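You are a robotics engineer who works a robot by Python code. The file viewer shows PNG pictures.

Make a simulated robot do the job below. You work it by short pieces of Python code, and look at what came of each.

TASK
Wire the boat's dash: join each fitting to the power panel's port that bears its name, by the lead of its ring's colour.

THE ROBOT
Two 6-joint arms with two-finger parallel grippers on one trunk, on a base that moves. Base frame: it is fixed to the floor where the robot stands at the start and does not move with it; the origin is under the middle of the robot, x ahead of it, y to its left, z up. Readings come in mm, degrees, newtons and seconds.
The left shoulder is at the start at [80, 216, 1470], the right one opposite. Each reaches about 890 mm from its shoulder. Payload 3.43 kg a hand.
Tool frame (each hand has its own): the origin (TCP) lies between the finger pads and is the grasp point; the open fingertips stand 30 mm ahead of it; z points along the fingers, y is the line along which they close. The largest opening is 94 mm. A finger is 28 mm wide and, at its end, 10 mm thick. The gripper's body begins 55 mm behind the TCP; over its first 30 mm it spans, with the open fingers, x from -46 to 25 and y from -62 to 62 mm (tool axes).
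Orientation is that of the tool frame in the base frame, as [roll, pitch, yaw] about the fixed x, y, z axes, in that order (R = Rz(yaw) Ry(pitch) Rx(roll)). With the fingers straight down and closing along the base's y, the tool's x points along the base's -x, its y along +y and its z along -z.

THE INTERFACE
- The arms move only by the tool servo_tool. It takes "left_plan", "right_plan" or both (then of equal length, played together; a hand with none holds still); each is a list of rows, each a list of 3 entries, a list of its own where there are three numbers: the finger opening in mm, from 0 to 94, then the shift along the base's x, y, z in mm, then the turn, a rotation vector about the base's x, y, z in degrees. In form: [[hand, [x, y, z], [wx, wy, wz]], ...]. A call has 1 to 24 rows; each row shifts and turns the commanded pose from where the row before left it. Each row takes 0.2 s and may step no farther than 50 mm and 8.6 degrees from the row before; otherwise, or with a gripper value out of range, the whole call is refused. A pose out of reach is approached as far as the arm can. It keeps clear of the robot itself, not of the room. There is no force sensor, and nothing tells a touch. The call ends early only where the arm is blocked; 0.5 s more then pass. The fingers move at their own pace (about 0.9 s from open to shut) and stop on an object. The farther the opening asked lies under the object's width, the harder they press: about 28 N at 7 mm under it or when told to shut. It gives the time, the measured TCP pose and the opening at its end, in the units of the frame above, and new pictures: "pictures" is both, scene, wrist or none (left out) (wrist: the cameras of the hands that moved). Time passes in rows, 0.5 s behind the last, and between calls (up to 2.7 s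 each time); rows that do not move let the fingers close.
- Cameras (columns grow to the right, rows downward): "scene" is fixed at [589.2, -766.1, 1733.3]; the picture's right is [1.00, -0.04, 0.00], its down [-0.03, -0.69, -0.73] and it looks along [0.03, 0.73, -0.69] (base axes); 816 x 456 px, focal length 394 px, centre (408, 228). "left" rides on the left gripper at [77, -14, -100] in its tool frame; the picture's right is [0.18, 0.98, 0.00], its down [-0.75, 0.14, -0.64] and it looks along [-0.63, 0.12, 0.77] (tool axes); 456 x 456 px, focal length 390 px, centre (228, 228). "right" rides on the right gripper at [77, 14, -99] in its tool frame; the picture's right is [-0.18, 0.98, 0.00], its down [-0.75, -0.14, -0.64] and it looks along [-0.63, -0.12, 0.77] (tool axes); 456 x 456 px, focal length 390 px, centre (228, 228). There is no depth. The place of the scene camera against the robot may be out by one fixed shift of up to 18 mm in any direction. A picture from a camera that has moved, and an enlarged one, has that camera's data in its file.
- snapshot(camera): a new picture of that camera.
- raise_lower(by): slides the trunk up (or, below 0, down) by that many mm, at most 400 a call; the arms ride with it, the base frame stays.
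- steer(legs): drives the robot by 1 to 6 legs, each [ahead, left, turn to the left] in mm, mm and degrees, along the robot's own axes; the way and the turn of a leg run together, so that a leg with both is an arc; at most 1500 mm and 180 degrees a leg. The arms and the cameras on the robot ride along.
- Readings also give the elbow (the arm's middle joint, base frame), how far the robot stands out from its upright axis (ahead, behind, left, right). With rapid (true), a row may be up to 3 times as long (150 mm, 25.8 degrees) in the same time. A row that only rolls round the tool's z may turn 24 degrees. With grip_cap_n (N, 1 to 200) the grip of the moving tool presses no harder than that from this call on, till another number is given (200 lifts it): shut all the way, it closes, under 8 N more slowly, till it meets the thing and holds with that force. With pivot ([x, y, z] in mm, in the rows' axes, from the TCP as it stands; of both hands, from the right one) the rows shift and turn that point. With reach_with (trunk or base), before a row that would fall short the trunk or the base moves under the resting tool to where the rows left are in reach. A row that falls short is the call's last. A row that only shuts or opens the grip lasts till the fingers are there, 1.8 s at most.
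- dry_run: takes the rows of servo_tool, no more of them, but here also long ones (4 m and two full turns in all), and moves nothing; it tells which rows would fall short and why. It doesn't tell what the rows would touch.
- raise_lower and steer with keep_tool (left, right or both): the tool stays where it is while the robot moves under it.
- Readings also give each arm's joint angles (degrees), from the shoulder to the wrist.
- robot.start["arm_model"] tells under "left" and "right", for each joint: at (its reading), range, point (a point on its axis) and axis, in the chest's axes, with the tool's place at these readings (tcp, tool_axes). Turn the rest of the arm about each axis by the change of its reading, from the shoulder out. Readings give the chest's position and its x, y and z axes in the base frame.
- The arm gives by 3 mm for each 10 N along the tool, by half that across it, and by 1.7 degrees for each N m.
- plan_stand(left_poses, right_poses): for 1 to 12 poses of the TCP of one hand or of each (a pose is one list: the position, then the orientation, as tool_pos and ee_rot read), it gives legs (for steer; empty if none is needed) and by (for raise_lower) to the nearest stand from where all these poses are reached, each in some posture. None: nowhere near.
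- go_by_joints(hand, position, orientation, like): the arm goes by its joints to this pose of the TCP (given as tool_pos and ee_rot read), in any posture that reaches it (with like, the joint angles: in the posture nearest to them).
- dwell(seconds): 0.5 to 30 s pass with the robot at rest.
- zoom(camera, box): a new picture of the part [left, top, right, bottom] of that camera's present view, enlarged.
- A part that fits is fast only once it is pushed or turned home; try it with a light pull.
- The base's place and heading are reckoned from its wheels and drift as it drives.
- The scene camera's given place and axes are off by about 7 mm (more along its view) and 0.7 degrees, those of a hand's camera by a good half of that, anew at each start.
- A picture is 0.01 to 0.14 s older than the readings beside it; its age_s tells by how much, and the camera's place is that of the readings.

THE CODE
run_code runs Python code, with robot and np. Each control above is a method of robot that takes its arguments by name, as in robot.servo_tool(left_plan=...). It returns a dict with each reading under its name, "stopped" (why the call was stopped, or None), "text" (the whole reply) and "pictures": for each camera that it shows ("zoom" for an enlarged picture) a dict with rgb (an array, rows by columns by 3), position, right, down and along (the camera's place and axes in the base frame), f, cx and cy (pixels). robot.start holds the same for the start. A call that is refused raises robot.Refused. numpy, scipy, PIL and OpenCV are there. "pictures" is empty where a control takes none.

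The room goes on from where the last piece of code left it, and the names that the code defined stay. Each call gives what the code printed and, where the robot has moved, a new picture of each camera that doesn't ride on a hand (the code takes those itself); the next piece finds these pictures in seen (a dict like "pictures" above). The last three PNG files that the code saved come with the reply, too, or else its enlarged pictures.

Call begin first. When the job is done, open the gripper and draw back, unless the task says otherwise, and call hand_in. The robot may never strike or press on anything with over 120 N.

Request:
begin()

```text
The code runs in /workdir/runs/start0.
t: 0.0
left_tool_pos: [578.6, 199.5, 999.9]
left_ee_rot: [180.0, 0.1, 179.9]
left_finger_gap: 94.1
left_joint angles: [-1.9, 24.2, 0.0, 81.6, 0.0, -105.8, 1.9]
left_elbow: [260.5, 210.8, 1152.8]
right_tool_pos: [423.0, -184.3, 1000.6]
right_ee_rot: [180.0, 0.0, 180.0]
right_finger_gap: 94.1
right_joint angles: [-5.3, 0.4, 0.0, 114.1, 0.0, -114.4, 5.3]
right_elbow: [118.7, -211.0, 1103.0]
trunk travel left (down, up): [-801.0, 39.0]
robot x, y, heading: [-1.1, 0.1, -0.3]
stands out: [624.0, 332.0, 305.0, 304.0]
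chest position: [0.3, -0.6, 1469.0]
chest axes: [[1.0, 0.0, -0.0002], [0.0, 1.0, 0.0], [0.0002, 0.0, 1.0]]
at 0 s; pictures: scene
```

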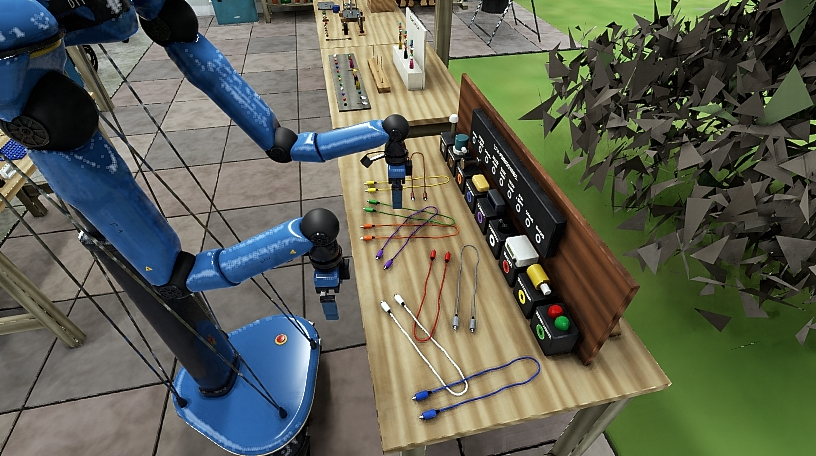

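```python
print(robot.start.keys())
print(robot.start['arm_model'])
print(robot.start['text'])
from PIL import Image
z=robot.zoom(camera='scene',box=[420,90,620,370])
print(z.keys(), z['pictures']['zoom'].keys())
Image.fromarray(z['pictures']['zoom']['rgb']).save('z1.png')
for c in ['left','right']:
    p=robot.snapshot(camera=c)['pictures'][c]
    Image.fromarray(p['rgb']).save(c+'.png')
    print({k:v for k,v in p.items() if k!='rgb'})
```

```text
dict_keys(['stopped', 'text', 't', 'left_tool_pos', 'left_ee_rot', 'left_finger_gap', 'left_joint angles', 'left_elbow', 'right_tool_pos', 'right_ee_rot', 'right_finger_gap', 'right_joint angles', 'right_elbow', 'trunk travel left (down, up)', 'robot x, y, heading', 'stands out', 'chest position', 'chest axes', 'pictures', 'arm_model'])
{'left': {'at': [-1.86, 24.19, 0.0, 81.6, 0.0, -105.79, 1.86], 'range': [[-107.0, 107.0], [-66.0, 124.0], [0.0, 0.0], [2.0, 147.0], [-164.0, 164.0], [-115.0, 115.0], [-172.0, 172.0]], 'point': [[79.7, 215.6, 102.1], [79.7, 215.6, 0.2], [124.2, 214.2, -98.9], [261.9, 209.7, -315.2], [369.7, 206.2, -323.1], [577.4, 199.4, -264.3], [577.4, 199.4, -334.3]], 'axis': [[-0.0002, 0.0, 1.0], [-0.0325, -0.9995, 0.0], [0.0, 0.0, 0.0], [-0.0325, -0.9995, 0.0], [-0.9617, 0.0313, -0.2723], [-0.0325, -0.9995, 0.0], [-0.0002, 0.0, 1.0]], 'slides': [False, False, False, False, False, False, False], 'tcp': [577.4, 199.4, -469.3], 'tool_axes': [[-1.0, 0.0, -0.0002], [0.0, 1.0, 0.0], [0.0002, 0.0, -1.0]]}, 'right': {'at': [-5.26, 0.36, 0.0, 114.06, 0.0, -114.41, 5.25], 'range': [[-107.0, 107.0], [-66.0, 124.0], [0.0, 0.0], [2.0, 147.0], [-164.0, 164.0], [-115.0, 115.0], [-172.0, 172.0]], 'point': [[79.7, -215.6, 102.1], [79.7, -215.6, 0.2], [80.4, -215.6, -108.5], [118.8, -212.0, -362.0], [226.2, -202.2, -353.6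], [422.0, -184.1, -264.3], [422.0, -184.1, -334.3]], 'axis': [[0.0002, 0.0, -1.0], [0.0916, -0.9958, 0.0], [0.0, 0.0, 0.0], [0.0916, -0.9958, 0.0], [0.9067, 0.0834, 0.4135], [0.0916, -0.9958, 0.0001], [0.0003, -0.0001, -1.0]], 'slides': [False, False, False, False, False, False, False], 'tcp': [422.1, -184.2, -469.3], 'tool_axes': [[-1.0, 0.0, -0.0003], [0.0, 1.0, -0.0001], [0.0003, -0.0001, -1.0]]}}
t: 0.0
left_tool_pos: [578.6, 199.5, 999.9]
left_ee_rot: [180.0, 0.1, 179.9]
left_finger_gap: 94.1
left_joint angles: [-1.9, 24.2, 0.0, 81.6, 0.0, -105.8, 1.9]
left_elbow: [260.5, 210.8, 1152.8]
right_tool_pos: [423.0, -184.3, 1000.6]
right_ee_rot: [180.0, 0.0, 180.0]
right_finger_gap: 94.1
right_joint angles: [-5.3, 0.4, 0.0, 114.1, 0.0, -114.4, 5.3]
right_elbow: [118.7, -211.0, 1103.0]
trunk travel left (down, up): [-801.0, 39.0]
robot x, y, heading: [-1.1, 0.1, -0.3]
stands out: [624.0, 332.0, 305.0, 304.0]
chest position: [0.3, -0.6, 1469.0]
chest axes: [[1.0, 0.0, -0.0002], [0.0, 1.0, 0.0], [0.0002, 0.0, 1.0]]
dict_keys(['stopped', 'text', '1.63 times; it has an f, cx and cy of its own', 'pictures']) dict_keys(['position', 'right', 'down', 'along', 'f', 'cx', 'cy', 'age_s', 'rgb'])
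{'position': array([ 500.2,  185.2, 1100. ]), 'right': array([-1.837e-01,  9.830e-01,  6.000e-04]), 'down': array([0.7544, 0.1405, 0.6411]), 'along': array([ 0.6302,  0.1182, -0.7673]), 'f': 389.6, 'cx': 228.0, 'cy': 228.0, 'age_s': 0.098}
{'position': array([ 346.1, -169.5, 1100. ]), 'right': array([0.1845, 0.9828, 0.0011]), 'down': array([ 0.7545, -0.1424,  0.6407]), 'along': array([ 0.6299, -0.1173, -0.7678]), 'f': 389.6, 'cx': 228.0, 'cy': 228.0, 'age_s': 0.123}
at 0 s; pictures: z1.png, left.png, right.png
```

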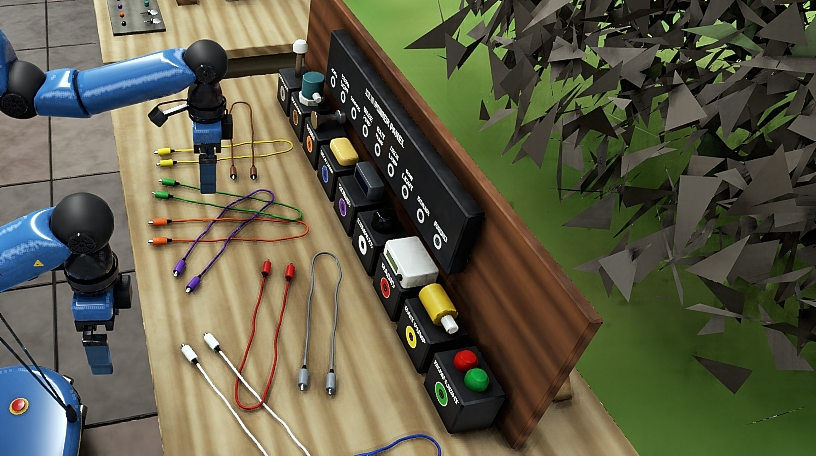

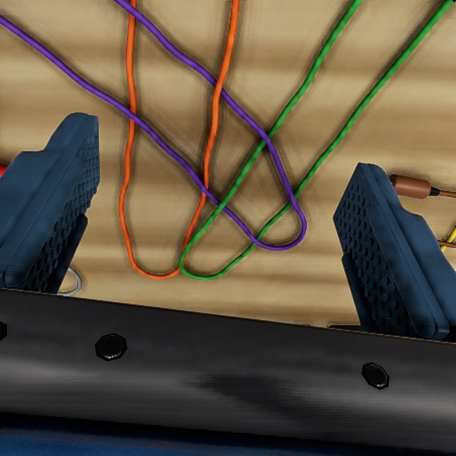

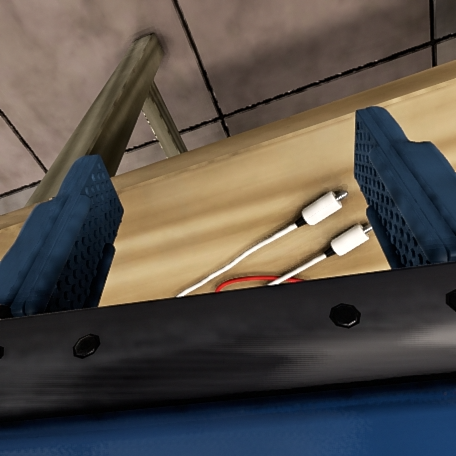

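```python
def zs(cam,box,name):
    z=robot.zoom(camera=cam,box=box)['pictures']['zoom']
    Image.fromarray(z['rgb']).save(name)
    return z
z1=zs('scene',[430,100,570,200],'z1.png')
z2=zs('scene',[450,170,590,270],'z2.png')
z3=zs('scene',[470,255,630,365],'z3.png')
print({k:v for k,v in z1.items() if k!='rgb'}, z1['rgb'].shape)
print({k:v for k,v in robot.start['pictures']['scene'].items() if k!='rgb'})
```

```text
{'position': array([ 589.2, -766.1, 1733.3]), 'right': array([ 0.9993, -0.0384,  0.    ]), 'down': array([-0.0263, -0.6851, -0.728 ]), 'along': array([ 0.0279,  0.7275, -0.6856]), 'f': 1799.0, 'cx': -11.5, 'cy': 583.7, 'age_s': 0.122} (456, 816, 3)
{'position': array([ 589.2, -766.1, 1733.3]), 'right': array([ 0.9993, -0.0384,  0.    ]), 'down': array([-0.0263, -0.6851, -0.728 ]), 'along': array([ 0.0279,  0.7275, -0.6856]), 'f': 394.5, 'cx': 408.0, 'cy': 228.0, 'age_s': 0.122}
at 0 s; pictures: z1.png, z2.png, z3.png
```

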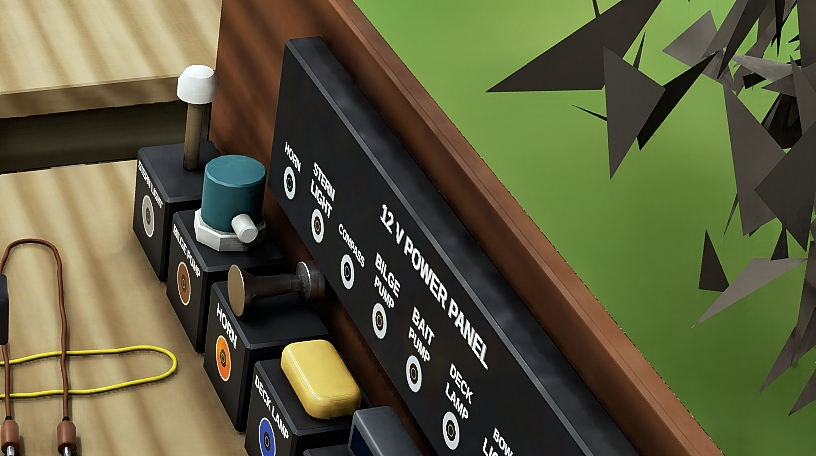

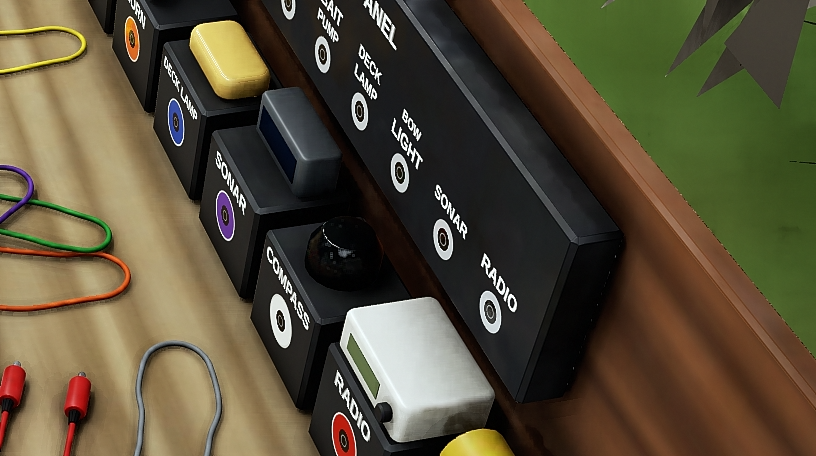

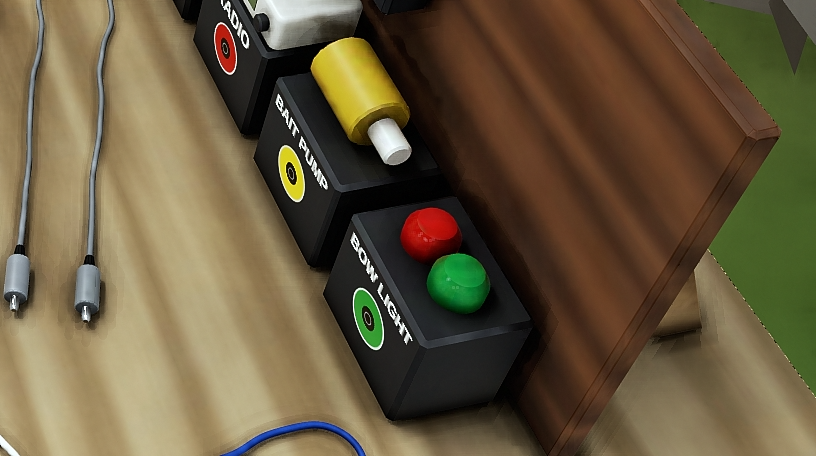

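```python
z1=zs('scene',[340,140,500,230],'z1.png')
z2=zs('scene',[340,195,500,285],'z2.png')
z3=zs('scene',[340,270,620,430],'z3.png')
```

```text
at 0 s; pictures: z1.png, z2.png, z3.png
```

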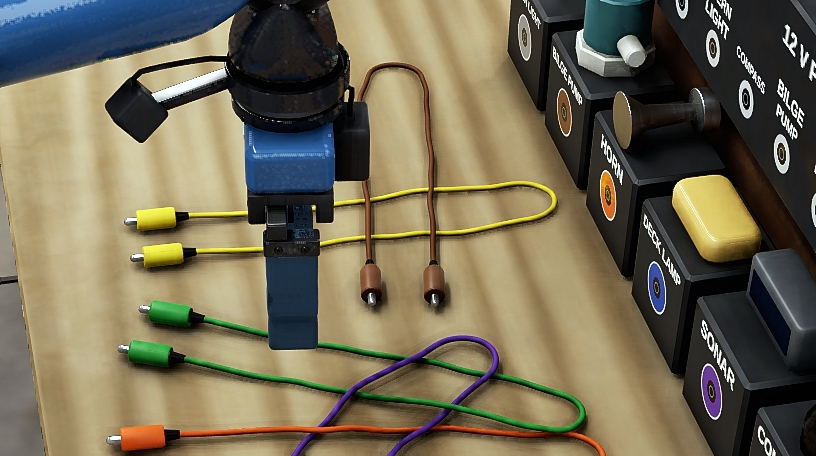

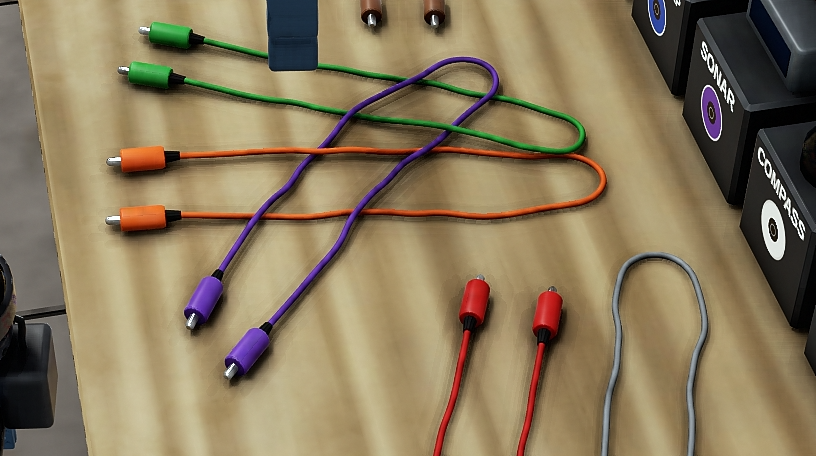

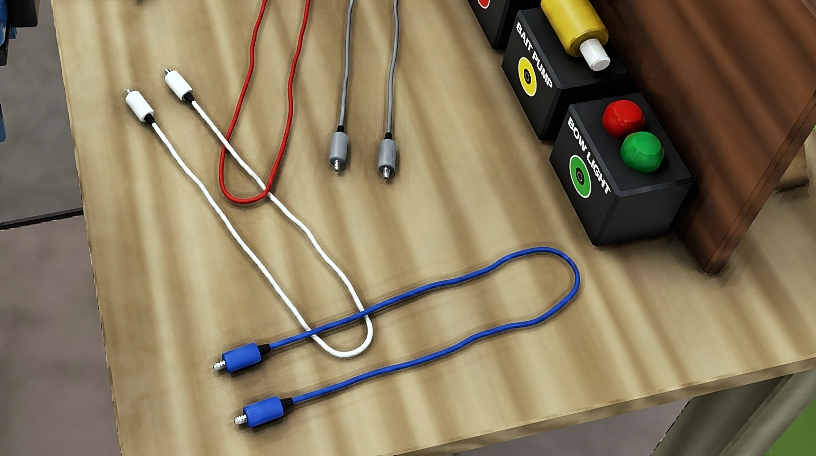

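```python
import cv2
from scipy.spatial.transform import Rotation as Rot
np.set_printoptions(precision=2,suppress=True,linewidth=160)
def ray(p,u,v):
    d=np.array(p['along'])+np.array(p['right'])*(u-p['cx'])/p['f']+np.array(p['down'])*(v-p['cy'])/p['f']
    return np.array(p['position'],float),d/np.linalg.norm(d)
def onz(p,u,v,z):
    o,d=ray(p,u,v); return o+d*(z-o[2])/d[2]
def onx(p,u,v,x):
    o,d=ray(p,u,v); return o+d*(x-o[0])/d[0]
def proj(p,X):
    X=np.asarray(X,float)-p['position']
    a=X@p['along']
    return np.stack([p['cx']+p['f']*(X@p['right'])/a,p['cy']+p['f']*(X@p['down'])/a],-1)
def tri(*obs):
    A=np.zeros((3,3));b=np.zeros(3)
    rs=[ray(*o) for o in obs]
    for o,d in rs:
        M=np.eye(3)-np.outer(d,d);A+=M;b+=M@o
    X=np.linalg.solve(A,b)
    return X,[round(float(np.linalg.norm(np.cross(X-o,d))),1) for o,d in rs]
L0=robot.snapshot(camera='left')['pictures']['left']
R0=robot.snapshot(camera='right')['pictures']['right']
S0=robot.start['pictures']['scene']
print(tri((z3,139,105),(R0,321,208)))
print(tri((z3,178,84),(R0,350,239)))
print(tri((z1,371,281),(L0,412,187)))
print(tri((z2,450,128),(L0,222,204)))
```

```text
(array([ 552.56, -128.96,  839.9 ]), [0.1, 0.1])
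(array([ 590.67, -105.64,  840.82]), [0.7, 0.7])
(array([650.57, 369.36, 827.89]), [1.0, 1.0])
(array([693.74, 217.16, 837.63]), [2.5, 2.5])
at 0 s; pictures: none, as the robot has not moved
```

```python
def ortho(p,z,x0,x1,y0,y1,s=1.0,grid=50):
    # image: up = +x, left = +y
    W=int((y1-y0)*s);H=int((x1-x0)*s)
    yy=y1-np.arange(W)/s; xx=x1-np.arange(H)/s
    X=np.stack(np.broadcast_arrays(xx[:,None],yy[None,:],z),-1)
    uv=proj(p,X).astype(np.float32)
    im=cv2.remap(p['rgb'],uv[...,0],uv[...,1],cv2.INTER_CUBIC)
    im=np.ascontiguousarray(im)
    if grid:
        for x in range(int(np.ceil(x0/grid))*grid,int(x1)+1,grid):
            r=int((x1-x)*s); cv2.line(im,(0,r),(8,r),(255,255,0),1); cv2.putText(im,str(x),(10,r+4),0,0.35,(255,255,0),1)
            for y in range(int(np.ceil(y0/grid))*grid,int(y1)+1,grid):
                cv2.circle(im,(int((y1-y)*s),r),1,(0,255,255),-1)
        for y in range(int(np.ceil(y0/grid))*grid,int(y1)+1,grid):
            c=int((y1-y)*s); cv2.putText(im,str(y),(c-12,H-4),0,0.35,(255,255,0),1)
    return im
zz=robot.zoom(camera='scene',box=[320,90,700,456])['pictures']['zoom']
Image.fromarray(ortho(zz,830,450,1100,-520,680,1.0)).save('map.png')
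```

```text
at 0 s; pictures: map.png
```

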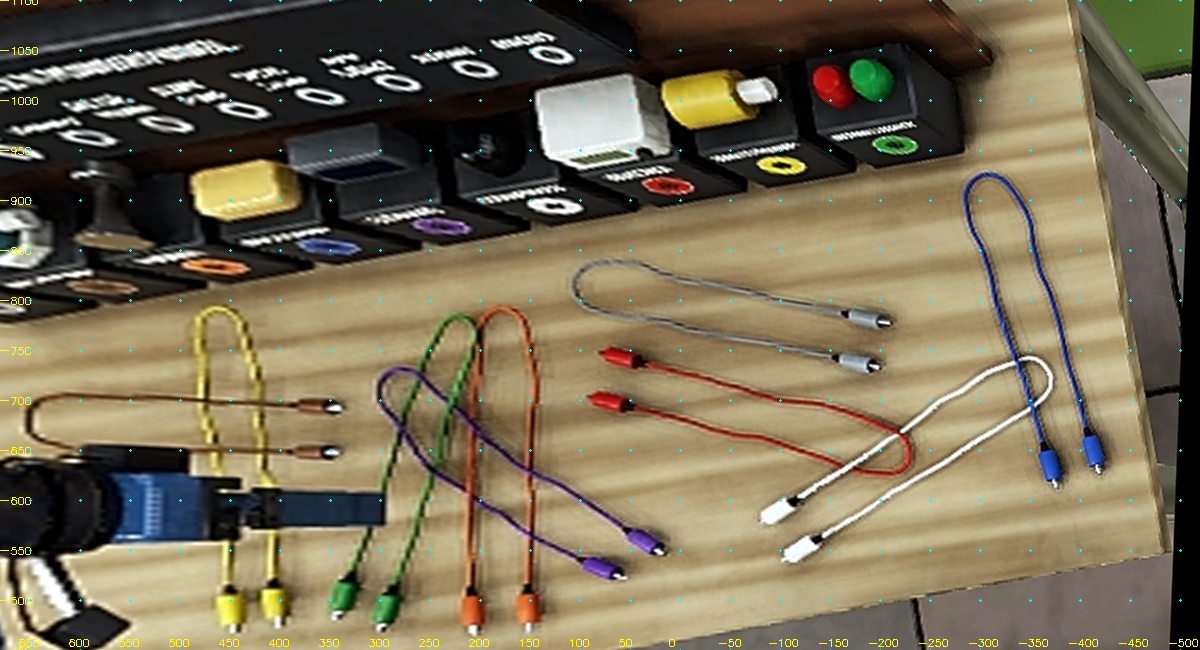

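```python
zb=zs('scene',[100,220,520,456],'z1.png')
zc=zs('scene',[280,0,520,160],'z2.png')
for uv in [(383,453),(670,385),(335,135),(360,300)]:
    print(uv,onz(S0,*uv,828))
for uv in [(320,345),(282,415),(280,318),(175,395)]:
    print(uv,[onz(S0,*uv,z) for z in (200,300)])
```

```text
(383, 453) [ 547.73 -487.15  828.  ]
(670, 385) [1221.4  -367.58  828.  ]
(335, 135) [323.56 812.27 828.  ]
(360, 300) [480.26 -94.55 828.  ]
(320, 345) [array([244.26, 140.23, 200.  ]), array([266.75,  81.12, 300.  ])]
(282, 415) [array([ 137.35, -148.7 ,  200.  ]), array([ 166.82, -188.97,  300.  ])]
(280, 318) [array([ 44.9 , 284.68, 200.  ]), array([ 80.4 , 216.15, 300.  ])]
(175, 395) [array([-295.56,  -56.11,  200.  ]), array([-237.86, -102.42,  300.  ])]
at 0 s; pictures: z1.png, z2.png
```

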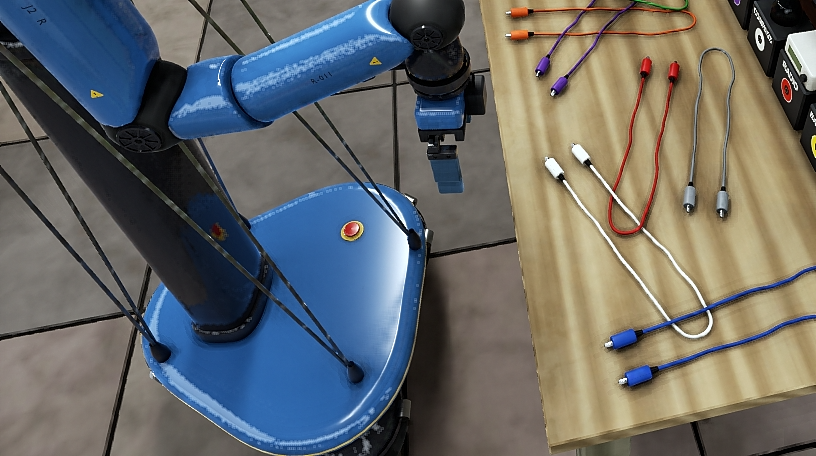

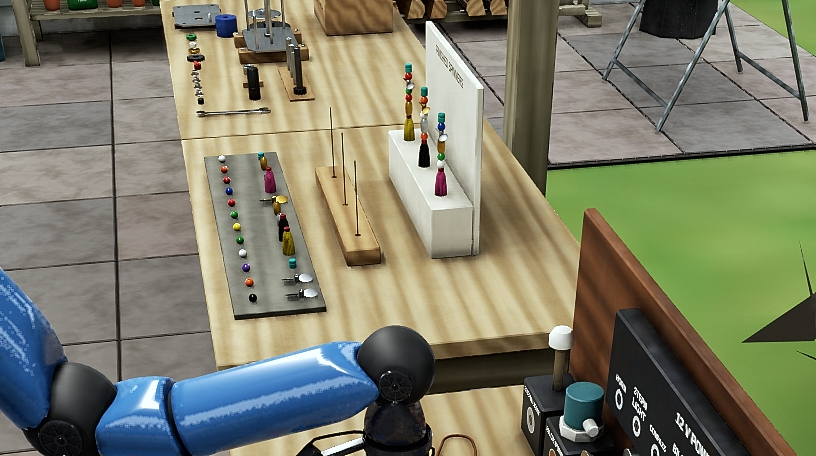

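```python
import time
from scipy.optimize import least_squares
AM=robot.start['arm_model']
ST={k:v for k,v in robot.start.items() if k not in('pictures',)}
def upd(r):
    for k,v in r.items():
        if k!='pictures': ST[k]=v
    if r.get('stopped'): print('STOPPED:',r['stopped'])
    return r
def Rrpy(r): return Rot.from_euler('xyz',r,degrees=True).as_matrix()
def rpy(R): return Rot.from_matrix(R).as_euler('xyz',degrees=True)
def pose(h): return np.array(ST[h+'_tool_pos'],float),Rrpy(ST[h+'_ee_rot'])
def Rz(a): return Rot.from_euler('z',a,degrees=True).as_matrix()
def Ry(a): return Rot.from_euler('y',a,degrees=True).as_matrix()
def Rx(a): return Rot.from_euler('x',a,degrees=True).as_matrix()
RD=np.diag([-1.,1,-1])
def Rt(yaw,tilt): return Rz(yaw)@Ry(-tilt)@RD   # tool leaning so that fingers point toward yaw direction
def fk(h,q):
    m=AM[h];R=np.eye(3);t=np.zeros(3);pts=[]
    for i in range(7):
        pts.append(R@np.array(m['point'][i])+t)
        a=np.array(m['axis'][i])
        if np.linalg.norm(a)<.5: continue
        Ri=Rot.from_rotvec(a/np.linalg.norm(a)*np.radians(q[i]-m['at'][i])).as_matrix()
        p=np.array(m['point'][i]); t=R@(p-Ri@p)+t; R=R@Ri
    return R@np.array(m['tcp'])+t,R@np.array(m['tool_axes']).T,pts
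def ik(h,P,R,chest=None,q0=None):
    if chest is None: cp=np.array(ST['chest position']);cR=np.array(ST['chest axes']).T
    else: cp=np.array(chest[0],float);cR=Rz(chest[1])
    Pc=cR.T@(np.array(P)-cp);Rc=cR.T@R
    q0=np.array(ST[h+'_joint angles'] if q0 is None else q0,float);idx=[0,1,3,4,5,6]
    def f(x):
        q=np.zeros(7);q[idx]=x;p,r,_=fk(h,q)
        return np.r_[p-Pc,200*Rot.from_matrix(r@Rc.T).as_rotvec()]
    rg=np.array(AM[h]['range'])[idx]
    s=least_squares(f,np.clip(q0[idx],rg[:,0]+.1,rg[:,1]-.1),bounds=(rg[:,0],rg[:,1]),max_nfev=60)
    q=np.zeros(7);q[idx]=s.x
    pts=fk(h,q)[2]
    return q,float(np.linalg.norm(s.fun)),cR@pts[3]+cp
print(Rt(0,30))
print(ik('left',*pose('left')))
r=upd(robot.steer(legs=[[110,85,9.8+0.3]]))
print(r['text'])
```

```text
[[-0.87  0.    0.5 ]
 [ 0.    1.    0.  ]
 [-0.5   0.   -0.87]]
(array([  -1.78,   24.3 ,    0.  ,   81.48,   -0.  , -105.68,    1.68]), 1.137006719301812e-13, array([ 262.75,  209.34, 1154.1 ]))
t: 1.9
left_tool_pos: [633.1, 387.5, 1001.4]
left_ee_rot: [179.9, 0.1, -169.9]
left_finger_gap: 94.1
left_joint angles: [-1.9, 24.2, 0.0, 81.6, 0.0, -105.8, 1.9]
left_elbow: [317.9, 344.0, 1154.9]
right_tool_pos: [546.1, -16.8, 999.6]
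right_ee_rot: [179.9, 0.1, -169.9]
right_finger_gap: 94.1
right_joint angles: [-5.3, 0.4, 0.0, 114.1, 0.0, -114.4, 5.3]
right_elbow: [253.9, -93.4, 1106.7]
trunk travel left (down, up): [-801.0, 39.0]
robot x, y, heading: [99.6, 90.6, 10.2]
stands out: [622.0, 378.0, 380.0, 382.0]
chest position: [98.0, 87.9, 1469.1]
chest axes: [[0.9844, 0.1761, 0.0018], [-0.1761, 0.9844, 0.0018], [-0.0015, -0.0021, 1.0]]
at 2 s; pictures: scene
```

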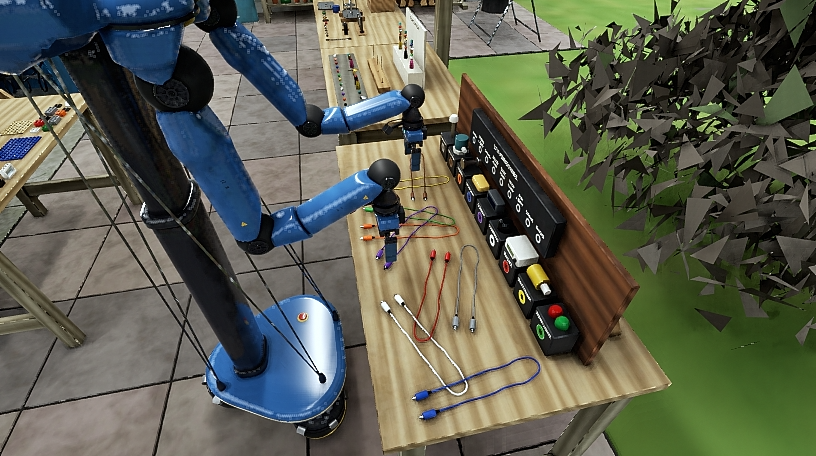

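```python
YAW=9.8
RDsh=Rz(YAW)
def W(u,v,z): return RDsh@np.array([u,v,z],float)
def D(P): return np.asarray(P)@RDsh
GRIP={'left':94,'right':94}
def rows_to(P0,R0_,P,R,g,step=45,ang=8.0,n=None):
    dp=np.array(P)-P0; w=np.degrees(Rot.from_matrix(R@R0_.T).as_rotvec())
    if n is None: n=max(1,int(np.ceil(np.linalg.norm(dp)/step)),int(np.ceil(np.linalg.norm(w)/ang)))
    return [[float(g),(dp/n).tolist(),(w/n).tolist()] for _ in range(n)]
def play(h,rows,**kw):
    r=None
    for i in range(0,len(rows),24):
        r=upd(robot.servo_tool(**{h+'_plan':rows[i:i+24]},**kw))
        if r.get('stopped'): break
    GRIP[h]=rows[-1][0]
    return r
def path(h,wps,g=None,step=45,ang=8.0,quiet=False,**kw):
    P0,R0_=pose(h); rows=[]
    if g is None: g=GRIP[h]
    for P,R in wps:
        if P is None: P=P0
        if R is None: R=R0_
        rows+=rows_to(P0,R0_,P,R,g,step,ang); P0,R0_=np.array(P,float),R
    r=play(h,rows,**kw)
    p,rr=pose(h)
    e=D(p-P0); ea=np.degrees(Rot.from_matrix(rr@R0_.T).magnitude())
    if not quiet or np.linalg.norm(e)>3 or ea>1.5: print(h,'at',D(p),'err',e,'ang %.2f'%ea,'gap',ST[h+'_finger_gap'],'q',np.round(ST[h+'_joint angles']),'elb',D(ST[h+'_elbow']).round())
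    return r
def move(h,P=None,R=None,**kw): return path(h,[(P,R)],**kw)
def snap(h,name=None):
    p=robot.snapshot(camera=h)['pictures'][h]
    if h!='scene': p['tool']=pose(h);p['hand']=h
    if name: Image.fromarray(p['rgb']).save(name)
    return p
print(D(ST['chest position']),D(pose('left')[0]),D(pose('right')[0]))
for h,v in(('left',290),('right',-150)):
    print(ik(h,W(690,v,1060),Rt(YAW,30)))
    move(h,W(690,v,1060),Rt(YAW,30))
a=snap('left','left.png');b=snap('right','right.png')
print(ST['text'])
```

```text
[ 111.53   69.94 1469.1 ] [ 689.82  274.09 1001.4 ] [ 535.27 -109.51  999.6 ]
(array([  0.18,  10.06,   0.  , 108.1 ,   0.35, -88.28,  -0.41]), 1.852661108180088e-13, array([ 237.18,  332.8 , 1119.65]))
left at [ 690.97  290.73 1057.6 ] err [ 0.97  0.73 -2.4 ] ang 0.37 gap 94.1 q [  0.  10.   0. 108.   0. -88.  -1.] elb [ 290.  289. 1118.]
(array([  1.56,   9.58,   0.  , 108.84,   0.62, -88.46,  -1.08]), 4.151154893154777e-13, array([ 310.9 ,  -92.02, 1118.66]))
right at [ 688.38 -150.77 1059.3 ] err [-1.62 -0.77 -0.7 ] ang 0.22 gap 94.1 q [  2.   9.   0. 110.   1. -89.  -1.] elb [ 291. -144. 1115.]
t: 4.4
left_tool_pos: [630.2, 405.7, 1057.7]
left_ee_rot: [-179.9, 29.9, -170.5]
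left_finger_gap: 94.1
left_joint angles: [0.1, 9.9, 0.0, 108.2, 0.5, -88.3, -0.6]
left_elbow: [236.4, 333.8, 1118.1]
right_tool_pos: [704.0, -31.4, 1059.3]
right_ee_rot: [-179.9, 29.8, -170.1]
right_finger_gap: 94.1
right_joint angles: [1.7, 9.2, 0.0, 109.5, 0.7, -88.9, -1.3]
right_elbow: [311.1, -92.9, 1115.4]
right joints allow a turn about the tool's z of: [170.0, -170.0]
trunk travel left (down, up): [-801.0, 39.0]
robot x, y, heading: [99.9, 91.0, 10.2]
stands out: [605.0, 378.0, 380.0, 382.0]
chest position: [100.4, 91.6, 1469.7]
chest axes: [[0.9844, 0.1761, 0.0], [-0.1761, 0.9844, 0.0001], [0.0, -0.0001, 1.0]]
at 4 s; pictures: scene, left.png, right.png
```

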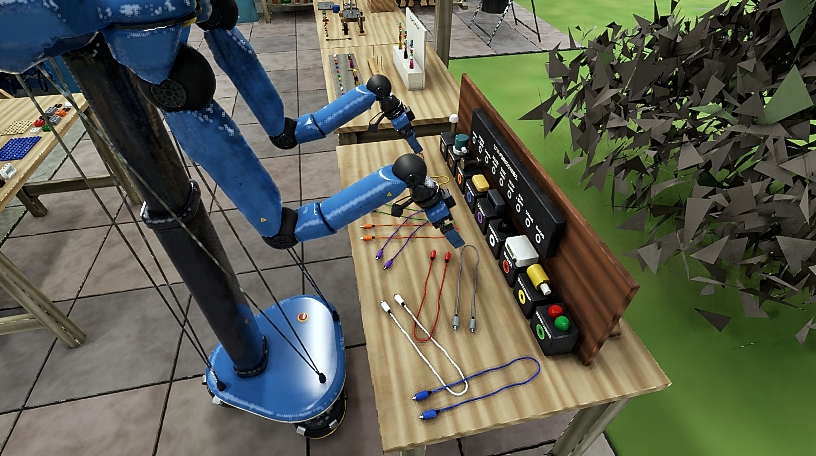

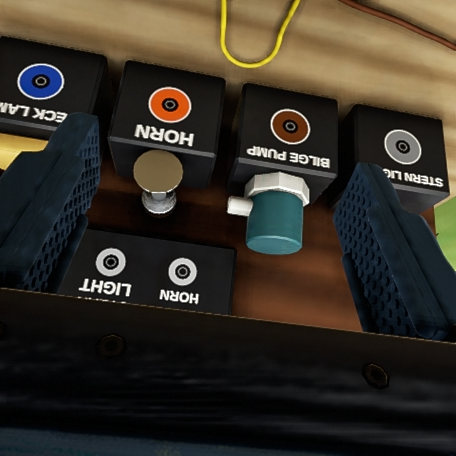

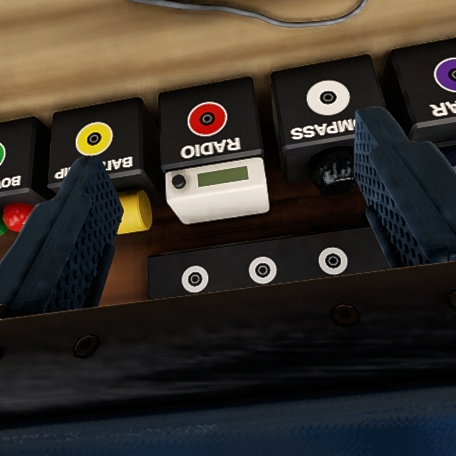

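```python
sA=zs('scene',[430,100,570,200],'z1.png'); sB=robot.zoom(camera='scene',box=[450,170,590,270])['pictures']['zoom']; sC=robot.zoom(camera='scene',box=[470,255,630,365])['pictures']['zoom']
for nm,o1,o2 in [('F1',(sA,148,215),(a,403,147)),('F2',(sA,184,283),(a,290,126)),('F3',(sA,223,358),(a,170,104)),('F4',(sB,176,121),(a,41,81)),
  ('F6',(sB,280,320),(b,328,97)),('F7',(sC,225,48),(b,207,118)),('F8',(sC,291,173),(b,94,139)),
  ('P1',(sA,290,182),(a,183,271)),('P2',(sA,317,225),(a,110,261)),('P7',(sB,400,172),(b,333,260)),('P8',(sB,443,239),(b,263,270)),('P9',(sB,490,312),(b,195,279))]:
    X,e=tri(o1,o2);print(nm,D(X),e)
z=zs('left',[120,60,220,160],'z2.png')
z=zs('left',[80,220,220,310],'z3.png')
print({k:v for k,v in z.items() if k!='rgb'},z['rgb'].shape)
```

```text
F1 [880.61 481.37 874.21] [3.1, 3.1]
F2 [878.76 364.35 876.57] [1.1, 1.1]
F3 [876.33 249.81 879.24] [0.3, 0.3]
F4 [874.54 137.45 882.24] [1.8, 1.8]
F6 [879.48 -72.83 878.86] [1.1, 1.1]
F7 [ 877.78 -185.68  881.32] [0.3, 0.3]
F8 [ 875.6  -297.36  885.24] [1.2, 1.2]
P1 [ 927.4   281.78 1017.61] [2.9, 2.9]
P2 [ 925.67  216.32 1018.53] [1.8, 1.8]
P7 [ 928.83  -90.79 1018.03] [3.2, 3.2]
P8 [ 927.99 -155.18 1019.47] [2.8, 2.8]
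P9 [ 926.97 -219.68 1020.63] [2.1, 2.1]
{'position': array([ 518.5,  371.1, 1106.5]), 'right': array([-0.32,  0.94, -0.09]), 'down': array([0.31, 0.2 , 0.93]), 'along': array([ 0.9 ,  0.27, -0.35]), 'f': 1269.0, 'cx': 482.1, 'cy': 107.5, 'age_s': 0.128} (456, 456, 3)
at 4 s; pictures: z1.png, z2.png, z3.png
```

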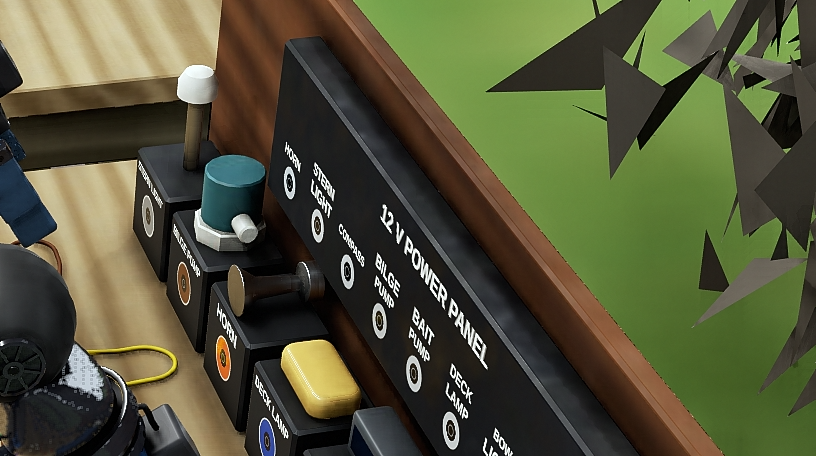

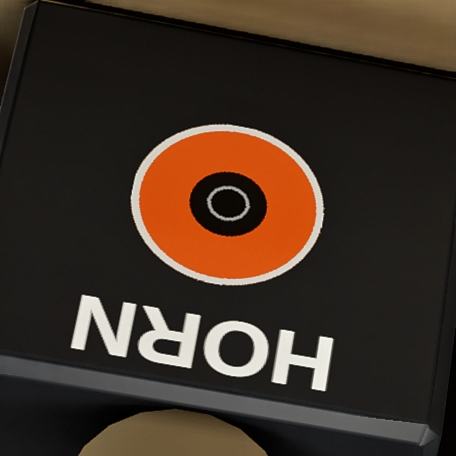

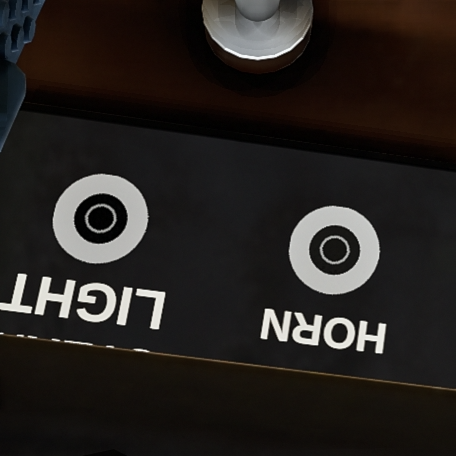

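```python
from scipy import ndimage as ndi
SOCK={}
for i in range(9):
    SOCK['F%d'%(i+1)]=W(877,478-111.5*i,879)
    SOCK['P%d'%(i+1)]=W(927,281-62.6*i,1018)
EU,EV,EZ=RDsh[:,0],RDsh[:,1],np.array([0,0,1.])
def patch(p,C,half=35,s=4):
    a=np.arange(-half*s,half*s+1)/s
    X=C+(-a[None,:,None])*EV+(-a[:,None,None])*EZ
    uv=proj(p,X).astype(np.float32)
    return cv2.remap(p['rgb'],uv[...,0]-0.5,uv[...,1]-0.5,cv2.INTER_CUBIC)
def ring(p,C,rad,search=14,s=4):
    half=int(rad+search+4)
    if (C-p['position'])@p['along']<50: return None
    uv=proj(p,C);H,Wd=p['rgb'].shape[:2]
    if not(0<uv[0]<Wd and 0<uv[1]<H): return None
    im=patch(p,C,half,s); g=im.astype(np.float32).mean(2)
    k=int((rad+3)*s); yy,xx=np.mgrid[-k:k+1,-k:k+1]/s; rr=np.hypot(xx,yy)
    T=((rr<rad)&(rr>rad-1.6)).astype(np.float32);T/=T.sum()
    T2=((rr>rad+.6)&(rr<rad+2.6)).astype(np.float32);T2/=T2.sum()
    T3=((rr>5.5)&(rr<7.2)).astype(np.float32);T3/=T3.sum()
    sc=cv2.matchTemplate(g,T-0.7*T2-0.3*T3,cv2.TM_CCORR)
    j,i=np.unravel_index(sc.argmax(),sc.shape); c=np.array([i+k,j+k],float)
    if sc.max()<25: return None
    th=np.linspace(0,2*np.pi,90,endpoint=False); dr=np.arange(-1.5*s,2.0*s,0.25)
    r0=rad*s
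    for it in range(2):
        R_=r0+dr
        xs=c[0]+np.cos(th)[:,None]*R_; ys=c[1]+np.sin(th)[:,None]*R_
        pr=ndi.map_coordinates(g,[ys,xs],order=1)
        gr=-ndi.gaussian_filter1d(pr,4,axis=1,order=1)
        m=gr.argmax(1); ok=(gr.max(1)>0.4*np.percentile(gr.max(1),80))&(m>0)&(m<len(dr)-1)
        if ok.sum()<45: return None
        px=xs[np.arange(90),m][ok];py=ys[np.arange(90),m][ok]
        so=least_squares(lambda x:np.hypot(px-x[0],py-x[1])-x[2],[*c,r0],loss='cauchy',f_scale=0.6)
        c=so.x[:2];r0=so.x[2]
    inl=(np.abs(so.fun)<1.6).sum()
    off=(c-half*s)/s
    X=C-off[0]*EV-off[1]*EZ
    return dict(uv=proj(p,X),X=X,r=r0/s,inl=int(inl),score=float(sc.max()))
RAD={'F':20.5,'P':14.0}
def rings(p,search=14,mininl=70):
    out={}
    for k,C in SOCK.items():
        r=ring(p,C,RAD[k[0]],search)
        if r and r['inl']>=mininl: out[k]=r
    return out
for p in (a,b):
    for k,r in rings(p,mininl=0).items(): print(k,r['uv'],D(r['X']),'%.2f'%r['r'],r['inl'],round(r['score']))
```

```text
F1 [402.89 146.7 ] [877.   479.52 880.01] 19.57 87 102
P1 [182.71 271.61] [ 927.    282.93 1020.99] 12.90 90 59
F2 [290.43 126.45] [877.   364.57 879.61] 19.52 88 101
P2 [110.87 261.99] [ 927.    217.92 1020.66] 12.90 90 56
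F3 [170.08 104.62] [877.   249.82 879.04] 19.47 89 89
F4 [40.96 81.25] [877.   135.23 878.52] 19.40 90 90
F6 [327.99  97.52] [877.   -72.91 882.45] 19.02 90 50
F7 [207.21 118.8 ] [ 877.   -185.59  882.55] 19.07 90 71
P7 [333.02 260.81] [ 927.    -89.12 1021.75] 12.72 90 49
F8 [ 94.01 138.76] [ 877.   -299.01  882.66] 19.20 90 63
P8 [262.69 270.1 ] [ 927.   -153.62 1022.08] 12.79 90 53
P9 [195.   279.05] [ 927.   -218.28 1022.42] 12.82 90 54
at 4 s; pictures: none, as the robot has not moved
```

```python
RAD={'F':19.5,'P':13.0}
for zc in (1470,1370,1300):
    ch=([100.4,91.6,zc],10.15)
    print(zc)
    for h,P,yaw in [('left',(850,478,897),0),('left',(850,30,897),0),('left',(850,-190,897),0),('left',(900,281,1036),0),('left',(900,-90,1036),0),('left',(559,360,855),170),('left',(520,119,855),170),('left',(700,249,855),-100),('left',(540,-13,855),-130),('right',(700,-50,855),80)]:
        q,e,el=ik(h,W(*P),Rt(YAW+yaw,30),ch,q0=[0,20,0,90,0,-80,yaw*0.9]);print('  ',h,P,yaw,q.round(),round(e,1),D(el).round())
```

```text
1470
   left (850, 478, 897) 0 [ 18.  50.   0.  12.  16. -32. -30.] 20.7 [ 477.  385. 1263.]
   left (850, 30, 897) 0 [-25.  50.   0.  12. -20. -32.  37.] 40.3 [ 468.  164. 1267.]
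   left (850, -190, 897) 0 [-39.  53.   0.  12. -24. -30.  53.] 130.8 [ 435.   92. 1283.]
   left (900, 281, 1036) 0 [ -1.  46.   0.  45.  -0. -61.   1.] 0.0 [ 479.  285. 1245.]
   left (900, -90, 1036) 0 [-32.  63.   0.  12. -19. -42.  40.] 62.0 [ 482.  113. 1337.]
   left (559, 360, 855) 170 [   6.   22.    0.   53.   -8. -104.  164.] 0.0 [ 364.  309. 1149.]
   left (520, 119, 855) 170 [ -19.   26.    0.   44.    9. -102.  172.] 68.1 [ 374.  227. 1160.]
   left (700, 249, 855) -100 [   6.   44.    0.   12.   31.  -69. -121.] 1.5 [ 471.  321. 1238.]
   left (540, -13, 855) -130 [ -29.   22.    0.   53.   30.  -83. -107.] 0.0 [ 344.  207. 1149.]
   right (700, -50, 855) 80 [  1.  26.   0.  46.  32. -71. -91.] 0.0 [ 390. -146. 1162.]
1370
   left (850, 478, 897) 0 [ 18.  42.   0.  45.  11. -59. -22.] 0.0 [ 449.  376. 1126.]
   left (850, 30, 897) 0 [-25.  52.   0.  25. -16. -51.  32.] 0.0 [ 474.  158. 1179.]
   left (850, -190, 897) 0 [-40.  60.   0.  12. -23. -39.  50.] 89.0 [ 449.   77. 1221.]
   left (900, 281, 1036) 0 [ -1.  47.   0.  61.  -0. -78.   1.] 0.0 [ 484.  285. 1151.]
   left (900, -90, 1036) 0 [-32.  71.   0.  12. -18. -52.  38.] 36.8 [ 494.  103. 1285.]
   left (559, 360, 855) 170 [   6.   17.    0.   76.  -10. -115.  160.] 38.4 [ 335.  305. 1035.]
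   left (520, 119, 855) 170 [ -20.   18.    0.   73.    6. -115.  172.] 86.4 [ 330.  239. 1037.]
   left (700, 249, 855) -100 [   6.   30.    0.   60.   29.  -98. -105.] 0.0 [ 403.  314. 1073.]
   left (540, -13, 855) -130 [ -29.   18.    0.   77.   30. -101.  -97.] 0.0 [ 325.  218. 1038.]
   right (700, -50, 855) 80 [  1.  21.   0.  73.  30. -89. -80.] 0.0 [ 363. -145. 1047.]
1300
   left (850, 478, 897) 0 [ 18.  41.   0.  59.  10. -72. -19.] 0.0 [ 446.  375. 1052.]
   left (850, 30, 897) 0 [-25.  48.   0.  47. -13. -68.  27.] 0.0 [ 458.  165. 1083.]
   left (850, -190, 897) 0 [-40.  65.   0.  12. -22. -46.  49.] 67.0 [ 457.   68. 1182.]
   left (900, 281, 1036) 0 [ -1.  51.   0.  66.  -0. -87.   1.] 0.0 [ 498.  285. 1101.]
   left (900, -90, 1036) 0 [-32.  76.   0.  12. -17. -59.  36.] 26.7 [ 500.   99. 1252.]
   left (559, 360, 855) 170 [   6.   12.    0.   93.  -12. -115.  157.] 86.1 [301. 301. 953.]
   left (520, 119, 855) 170 [ -21.   11.    0.   93.    5. -115.  172.] 120.3 [292. 253. 951.]
   left (700, 249, 855) -100 [   6.   29.    0.   73.   30. -109.  -98.] 0.0 [ 402.  313. 1003.]
   left (540, -13, 855) -130 [ -29.   20.    0.   88.   32. -111.  -91.] 0.0 [330. 215. 971.]
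   right (700, -50, 855) 80 [   1.   22.    0.   84.   30. -100.  -74.] 0.0 [ 367. -145.  979.]
at 4 s; pictures: none, as the robot has not moved
```

```python
r=upd(robot.raise_lower(by=-120,keep_tool='both'));print(D(pose('left')[0]),D(pose('right')[0]),ST['chest position'])
CAL=[]
def calview(h,P,R):
    q,e,el=ik(h,P,R)
    if e>0.5 or el[2]<940: print('skip',D(P),q.round(),e,el);return
    move(h,P,R,quiet=True)
    p=snap(h);rs=rings(p);p['rs']=rs;CAL.append(p)
    print(h,D(pose(h)[0]).round(),list(rs))
def Rtr(yaw,tilt,roll): # roll about horizontal view direction
    return Rz(YAW+yaw)@Rx(roll)@Ry(-tilt)@RD
views=[(690,290,1060,0,30,0),(720,330,1060,0,45,0),(760,200,1060,0,35,0),(790,250,950,0,30,0),(770,400,960,-20,35,0),(770,150,980,25,35,0),(720,200,1000,0,45,25),(720,300,1000,0,45,-25),(760,100,1040,-15,40,0),(680,180,940,0,45,0),(760,250,1000,0,10,0),(800,200,1080,0,20,0)]
for u,v,z,yw,tl,rl in views:
    calview('left',W(u,v,z),Rtr(yw,tl,rl))
move('left',W(690,350,1060),Rt(YAW,30))
```

```text
[ 691.82  293.33 1057.5 ] [ 689.65 -151.09 1060.4 ] [99.8, 91.6, 1349.3]
left [ 689.  290. 1060.] ['F1', 'P1', 'F2', 'P2', 'F3', 'F4']
left [ 720.  328. 1059.] ['F1', 'P1']
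left [ 760.  200. 1062.] ['P1', 'P2', 'F3', 'P3']
left [790. 250. 950.] ['F3']
left [768. 402. 958.] ['F2']
left [770. 148. 980.] ['F3', 'F4']
left [ 721.  200. 1000.] ['P1', 'F2', 'P2', 'F3', 'P3']
left [719. 301. 999.] ['P1', 'F3']
left [ 759.   99. 1041.] ['F4', 'P4', 'F5', 'P5', 'F6']
left [681. 179. 940.] ['F3', 'F4']
left [760. 252. 999.] ['F3']
left [ 800.  199. 1079.] ['P2', 'F3', 'P3', 'F4']
left at [ 689.74  349.4  1059.6 ] err [-0.26 -0.6  -0.4 ] ang 0.28 gap 94.1 q [   8.   20.    0.  118.    5. -109.   -6.] elb [ 352.  314. 1021.]
at 25 s; pictures: scene
```

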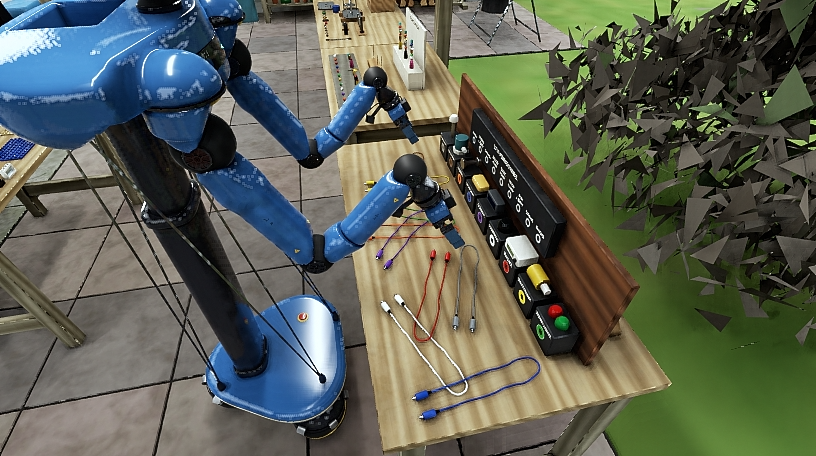

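```python
for u,v,z,yw,tl,rl in views:
    calview('right',W(u,100-v,z),Rtr(-yw,tl,-rl))
calview('right',W(720,20,1000),Rtr(10,40,0))
move('right',W(690,-200,1060),Rt(YAW,30))
```

```text
right [ 691. -189. 1060.] ['F6', 'F7', 'F8', 'P8', 'F9', 'P9']
right [ 718. -231. 1060.] ['F8', 'F9', 'P9']
right [ 761.  -99. 1059.] ['F6', 'F7', 'P7', 'P8']
right [ 791. -151.  951.] ['F7']
right [ 769. -299.  962.] ['F8']
right [769. -50. 977.] ['F6', 'F7']
right [ 721. -100. 1000.] ['F6', 'F7', 'F8', 'P8']
right [ 720. -200. 1001.] ['F7', 'P8', 'P9']
right [ 759.   -1. 1041.] ['F4', 'P4', 'F5', 'P5', 'F6', 'P6']
right [680. -78. 938.] ['F6']
right [ 761. -151. 1001.] ['F7']
right [ 799. -100. 1078.] ['F6', 'F7', 'P7', 'P8']
right [ 722.   19. 1000.] ['F5', 'F6']
right at [ 689.76 -198.6  1059.7 ] err [-0.24  1.4  -0.3 ] ang 0.41 gap 94.1 q [   9.   20.    0.  119.    5. -110.   -6.] elb [ 358. -165. 1022.]
at 46 s; pictures: scene
```

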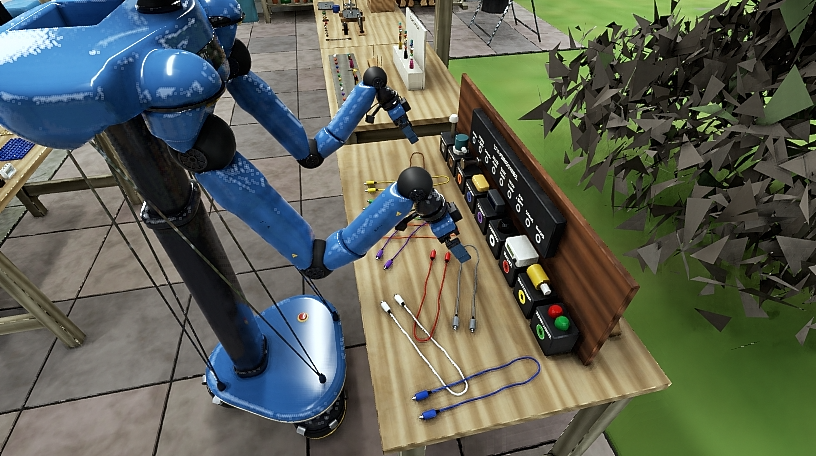

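```python
def camtool(p):
    P,R=p['tool'];Rc=np.stack([p['right'],p['down'],p['along']],1)
    return R.T@(p['position']-P),R.T@Rc
for h in('left','right'):
    T=np.array([camtool(p)[0] for p in CAL if p['hand']==h]);print(h,T.mean(0),T.std(0))
    Rr=Rot.from_matrix([camtool(p)[1] for p in CAL if p['hand']==h]);print(np.degrees((Rr*Rr.mean().inv()).as_rotvec()).std(0))
def corr(p,c):
    q=dict(p);Rc=np.stack([p['right'],p['down'],p['along']],1)
    q['position']=p['position']+Rc@c[:3];Rn=Rc@Rot.from_rotvec(np.radians(c[3:6])).as_matrix()
    q['right'],q['down'],q['along']=Rn.T
    return q
names=sorted(SOCK)
def model(x):
    # dash: yaw, uF,vF,zF,dF, uP,vP,zP,dP
    R=Rz(x[0]);S={}
    for i in range(9):
        S['F%d'%(i+1)]=R@np.array([x[1],x[2]-x[4]*(i-4),x[3]])
        S['P%d'%(i+1)]=R@np.array([x[5],x[6]-x[8]*(i-4),x[7]])
    return S
def resid(x,detail=False):
    S=model(x);cs={'left':x[9:15],'right':x[15:21]};out=[];pe=x[21:].reshape(-1,6)
    for p,e in zip(CAL,pe):
        q=corr(p,cs[p['hand']]+e)
        for k,r in p['rs'].items():
            d=(proj(q,S[k])-r['uv'])
            out+=list(d/0.25)
            if detail: print(p['hand'],k,d)
    return np.r_[out,x[9:12]/3,x[12:15]/.4,x[15:18]/3,x[18:21]/.4,(pe/[.5,.5,.5,.1,.1,.1]).ravel()]
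x0=np.r_[9.8,877,32,879,111.5,927,31,1018,62.6,np.zeros(12),np.zeros(6*len(CAL))]
so=least_squares(resid,x0)
print(so.x[:9],so.x[9:15],so.x[15:21],so.cost*2,len(so.fun)-len(x0))
cov=np.linalg.inv(so.jac.T@so.jac);print(np.sqrt(np.diag(cov))[:21])
print(so.x[21:].reshape(-1,6))
```

```text
left [  76.84  -14.1  -100.25] [0.44 0.64 0.97]
[0.11 0.09 0.08]
right [  76.57   14.18 -100.11] [0.59 0.99 0.65]
[0.09 0.07 0.05]
[   9.94  861.64   33.65  892.16  107.82  911.21   33.67 1025.03   61.86] [ 0.63 -3.5   0.58 -0.55 -0.12 -0.3 ] [-1.4   1.65 -1.69  0.39  0.61  0.05] 73.59933617859842 137
[0.07 0.56 1.17 0.62 0.15 0.61 1.16 0.65 0.09 0.82 0.87 0.71 0.14 0.11 0.06 0.83 0.84 0.71 0.13 0.1  0.06]
[[ 0.64  0.14  0.58 -0.05  0.12 -0.02]
 [-0.06 -0.36  0.25  0.06 -0.02 -0.05]
 [-0.01 -0.31 -0.11  0.07  0.   -0.05]
 [ 0.01 -0.17 -0.02  0.03  0.    0.  ]
 [ 0.05 -0.06 -0.01  0.01  0.01  0.  ]
 [-0.42  0.05 -0.21 -0.02 -0.08  0.02]
 [ 0.07  0.4  -0.08 -0.09 -0.    0.03]
 [-0.16 -0.13 -0.1   0.03 -0.05  0.04]
 [-0.41 -0.21  0.17  0.03 -0.08  0.1 ]
 [ 0.37  0.56 -0.36 -0.11  0.1  -0.05]
 [-0.03 -0.33 -0.03  0.06 -0.01  0.  ]
 [-0.02  0.32 -0.07 -0.05 -0.   -0.04]
 [-0.52 -0.1   0.09  0.03 -0.04  0.05]
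 [ 0.99 -0.3  -0.25  0.08  0.19  0.02]
 [-0.34  0.23  0.25 -0.06 -0.08  0.05]
 [ 0.1   0.15  0.03 -0.02  0.02 -0.  ]
 [-0.4  -0.41 -0.1   0.07 -0.07 -0.01]
 [-0.01  0.03 -0.23 -0.01 -0.02 -0.02]
 [ 0.08  0.32 -0.21 -0.06  0.01  0.02]
 [ 0.06 -0.36  0.45  0.08  0.   -0.01]
 [ 0.11 -0.41 -0.12  0.1   0.01 -0.12]
 [-0.2   0.28  0.05 -0.06 -0.05 -0.  ]
 [ 0.11  0.07  0.01 -0.01  0.02  0.  ]
 [-0.69  0.34  0.12 -0.07 -0.09 -0.03]
 [ 0.67  0.19 -0.15 -0.03  0.12  0.05]]
at 46 s; pictures: none, as the robot has not moved
```

```python
DM=so.x[:9].copy();CC={'left':so.x[9:15].copy(),'right':so.x[15:21].copy()}
SOCK=model(DM);YAW=DM[0];RDsh=Rz(YAW);EU,EV=RDsh[:,0],RDsh[:,1]
RAD={'F':18.3,'P':12.3}
CT={}
for h in('left','right'):
    Rr=Rot.from_matrix([camtool(p)[1] for p in CAL if p['hand']==h]).mean().as_matrix()
    CT[h]=(np.array([77,-14 if h=='left' else 14,-100.]),Rr)
CC['scene']=np.zeros(6)
def fixcam(p,h):
    if h!='scene':
        P,R=pose(h);t,Rc=CT[h]
        pos=0.5*(p['position']+P+R@t)
        Rm=Rot.from_matrix([np.stack([p['right'],p['down'],p['along']],1),R@Rc]).mean().as_matrix()
        p=dict(p);p['position']=pos;p['right'],p['down'],p['along']=Rm.T
        p['tool']=(pos-Rm@Rc.T@t,Rm@Rc.T)
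    p=corr(p,CC[h]);p['hand']=h
    return p
def snap(h,name=None,box=None):
    if box is None: p=robot.snapshot(camera=h)['pictures'][h]
    else: p=robot.zoom(camera=h,box=[int(round(x)) for x in box])['pictures']['zoom']
    p=fixcam(p,h)
    if name: Image.fromarray(p['rgb']).save(name)
    return p
obs=[(sA,'F1',148,215),(sA,'F2',184,283),(sA,'F3',223,358),(sB,'F4',176,121),(sB,'F5',225,216),(sB,'F6',280,320),(sC,'F7',225,48),(sC,'F8',291,173),(sC,'F9',368,318),
 (sA,'P1',290,182),(sA,'P2',317,225),(sA,'P3',347,271),(sA,'P4',379,321),(sA,'P5',413,373),(sA,'P6',450,430),(sB,'P7',400,172),(sB,'P8',443,239),(sB,'P9',490,312)]
def fs(c): return np.r_[np.concatenate([proj(corr(p,c),SOCK[k])-[u+.3,v+.3] for p,k,u,v in obs])/0.7,c[:3]/15,c[3:]/.7]
s2=least_squares(fs,np.zeros(6));print(s2.x,s2.fun)
CC['scene']=s2.x
S0c=corr(S0,CC['scene'])
zz=snap('scene',box=[320,90,700,456])
Image.fromarray(ortho(zz,845,450,1100,-520,680,1.0)).save('map.png')
move('right',W(620,-60,980),Rt(YAW,0))
pr=snap('right','right.png')
move('left',W(600,300,980),Rt(YAW,0))
pl=snap('left','left.png')
```

```text
[-20.36  -3.88   4.1    0.21   0.27  -0.15] [ 0.15  0.37 -0.46 -0.36  0.13 -0.69 -0.29  0.89  0.04 -1.4   0.85  0.63  0.27 -0.05  0.23  0.18 -0.47  0.4  -0.96  0.42  0.37  0.32  0.17  0.18  0.18 -0.98
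  0.72  0.23  0.76  0.12 -0.95  0.53 -0.45  0.01 -0.26 -0.79 -1.36 -0.26  0.27  0.29  0.38 -0.21]
right at [ 669.53 -159.46 1035.2 ] err [ 49.53 -99.46  55.2 ] ang 21.80 gap 94.1 q [   3.   19.    0.  118.    1. -115.   -2.] elb [ 348. -147. 1019.]
left at [ 667.03  335.   1037.8 ] err [67.03 35.   57.8 ] ang 21.90 gap 94.1 q [   6.   20.    0.  118.    3. -115.   -5.] elb [ 347.  308. 1022.]
at 48 s; pictures: scene, map.png, right.png, left.png
```

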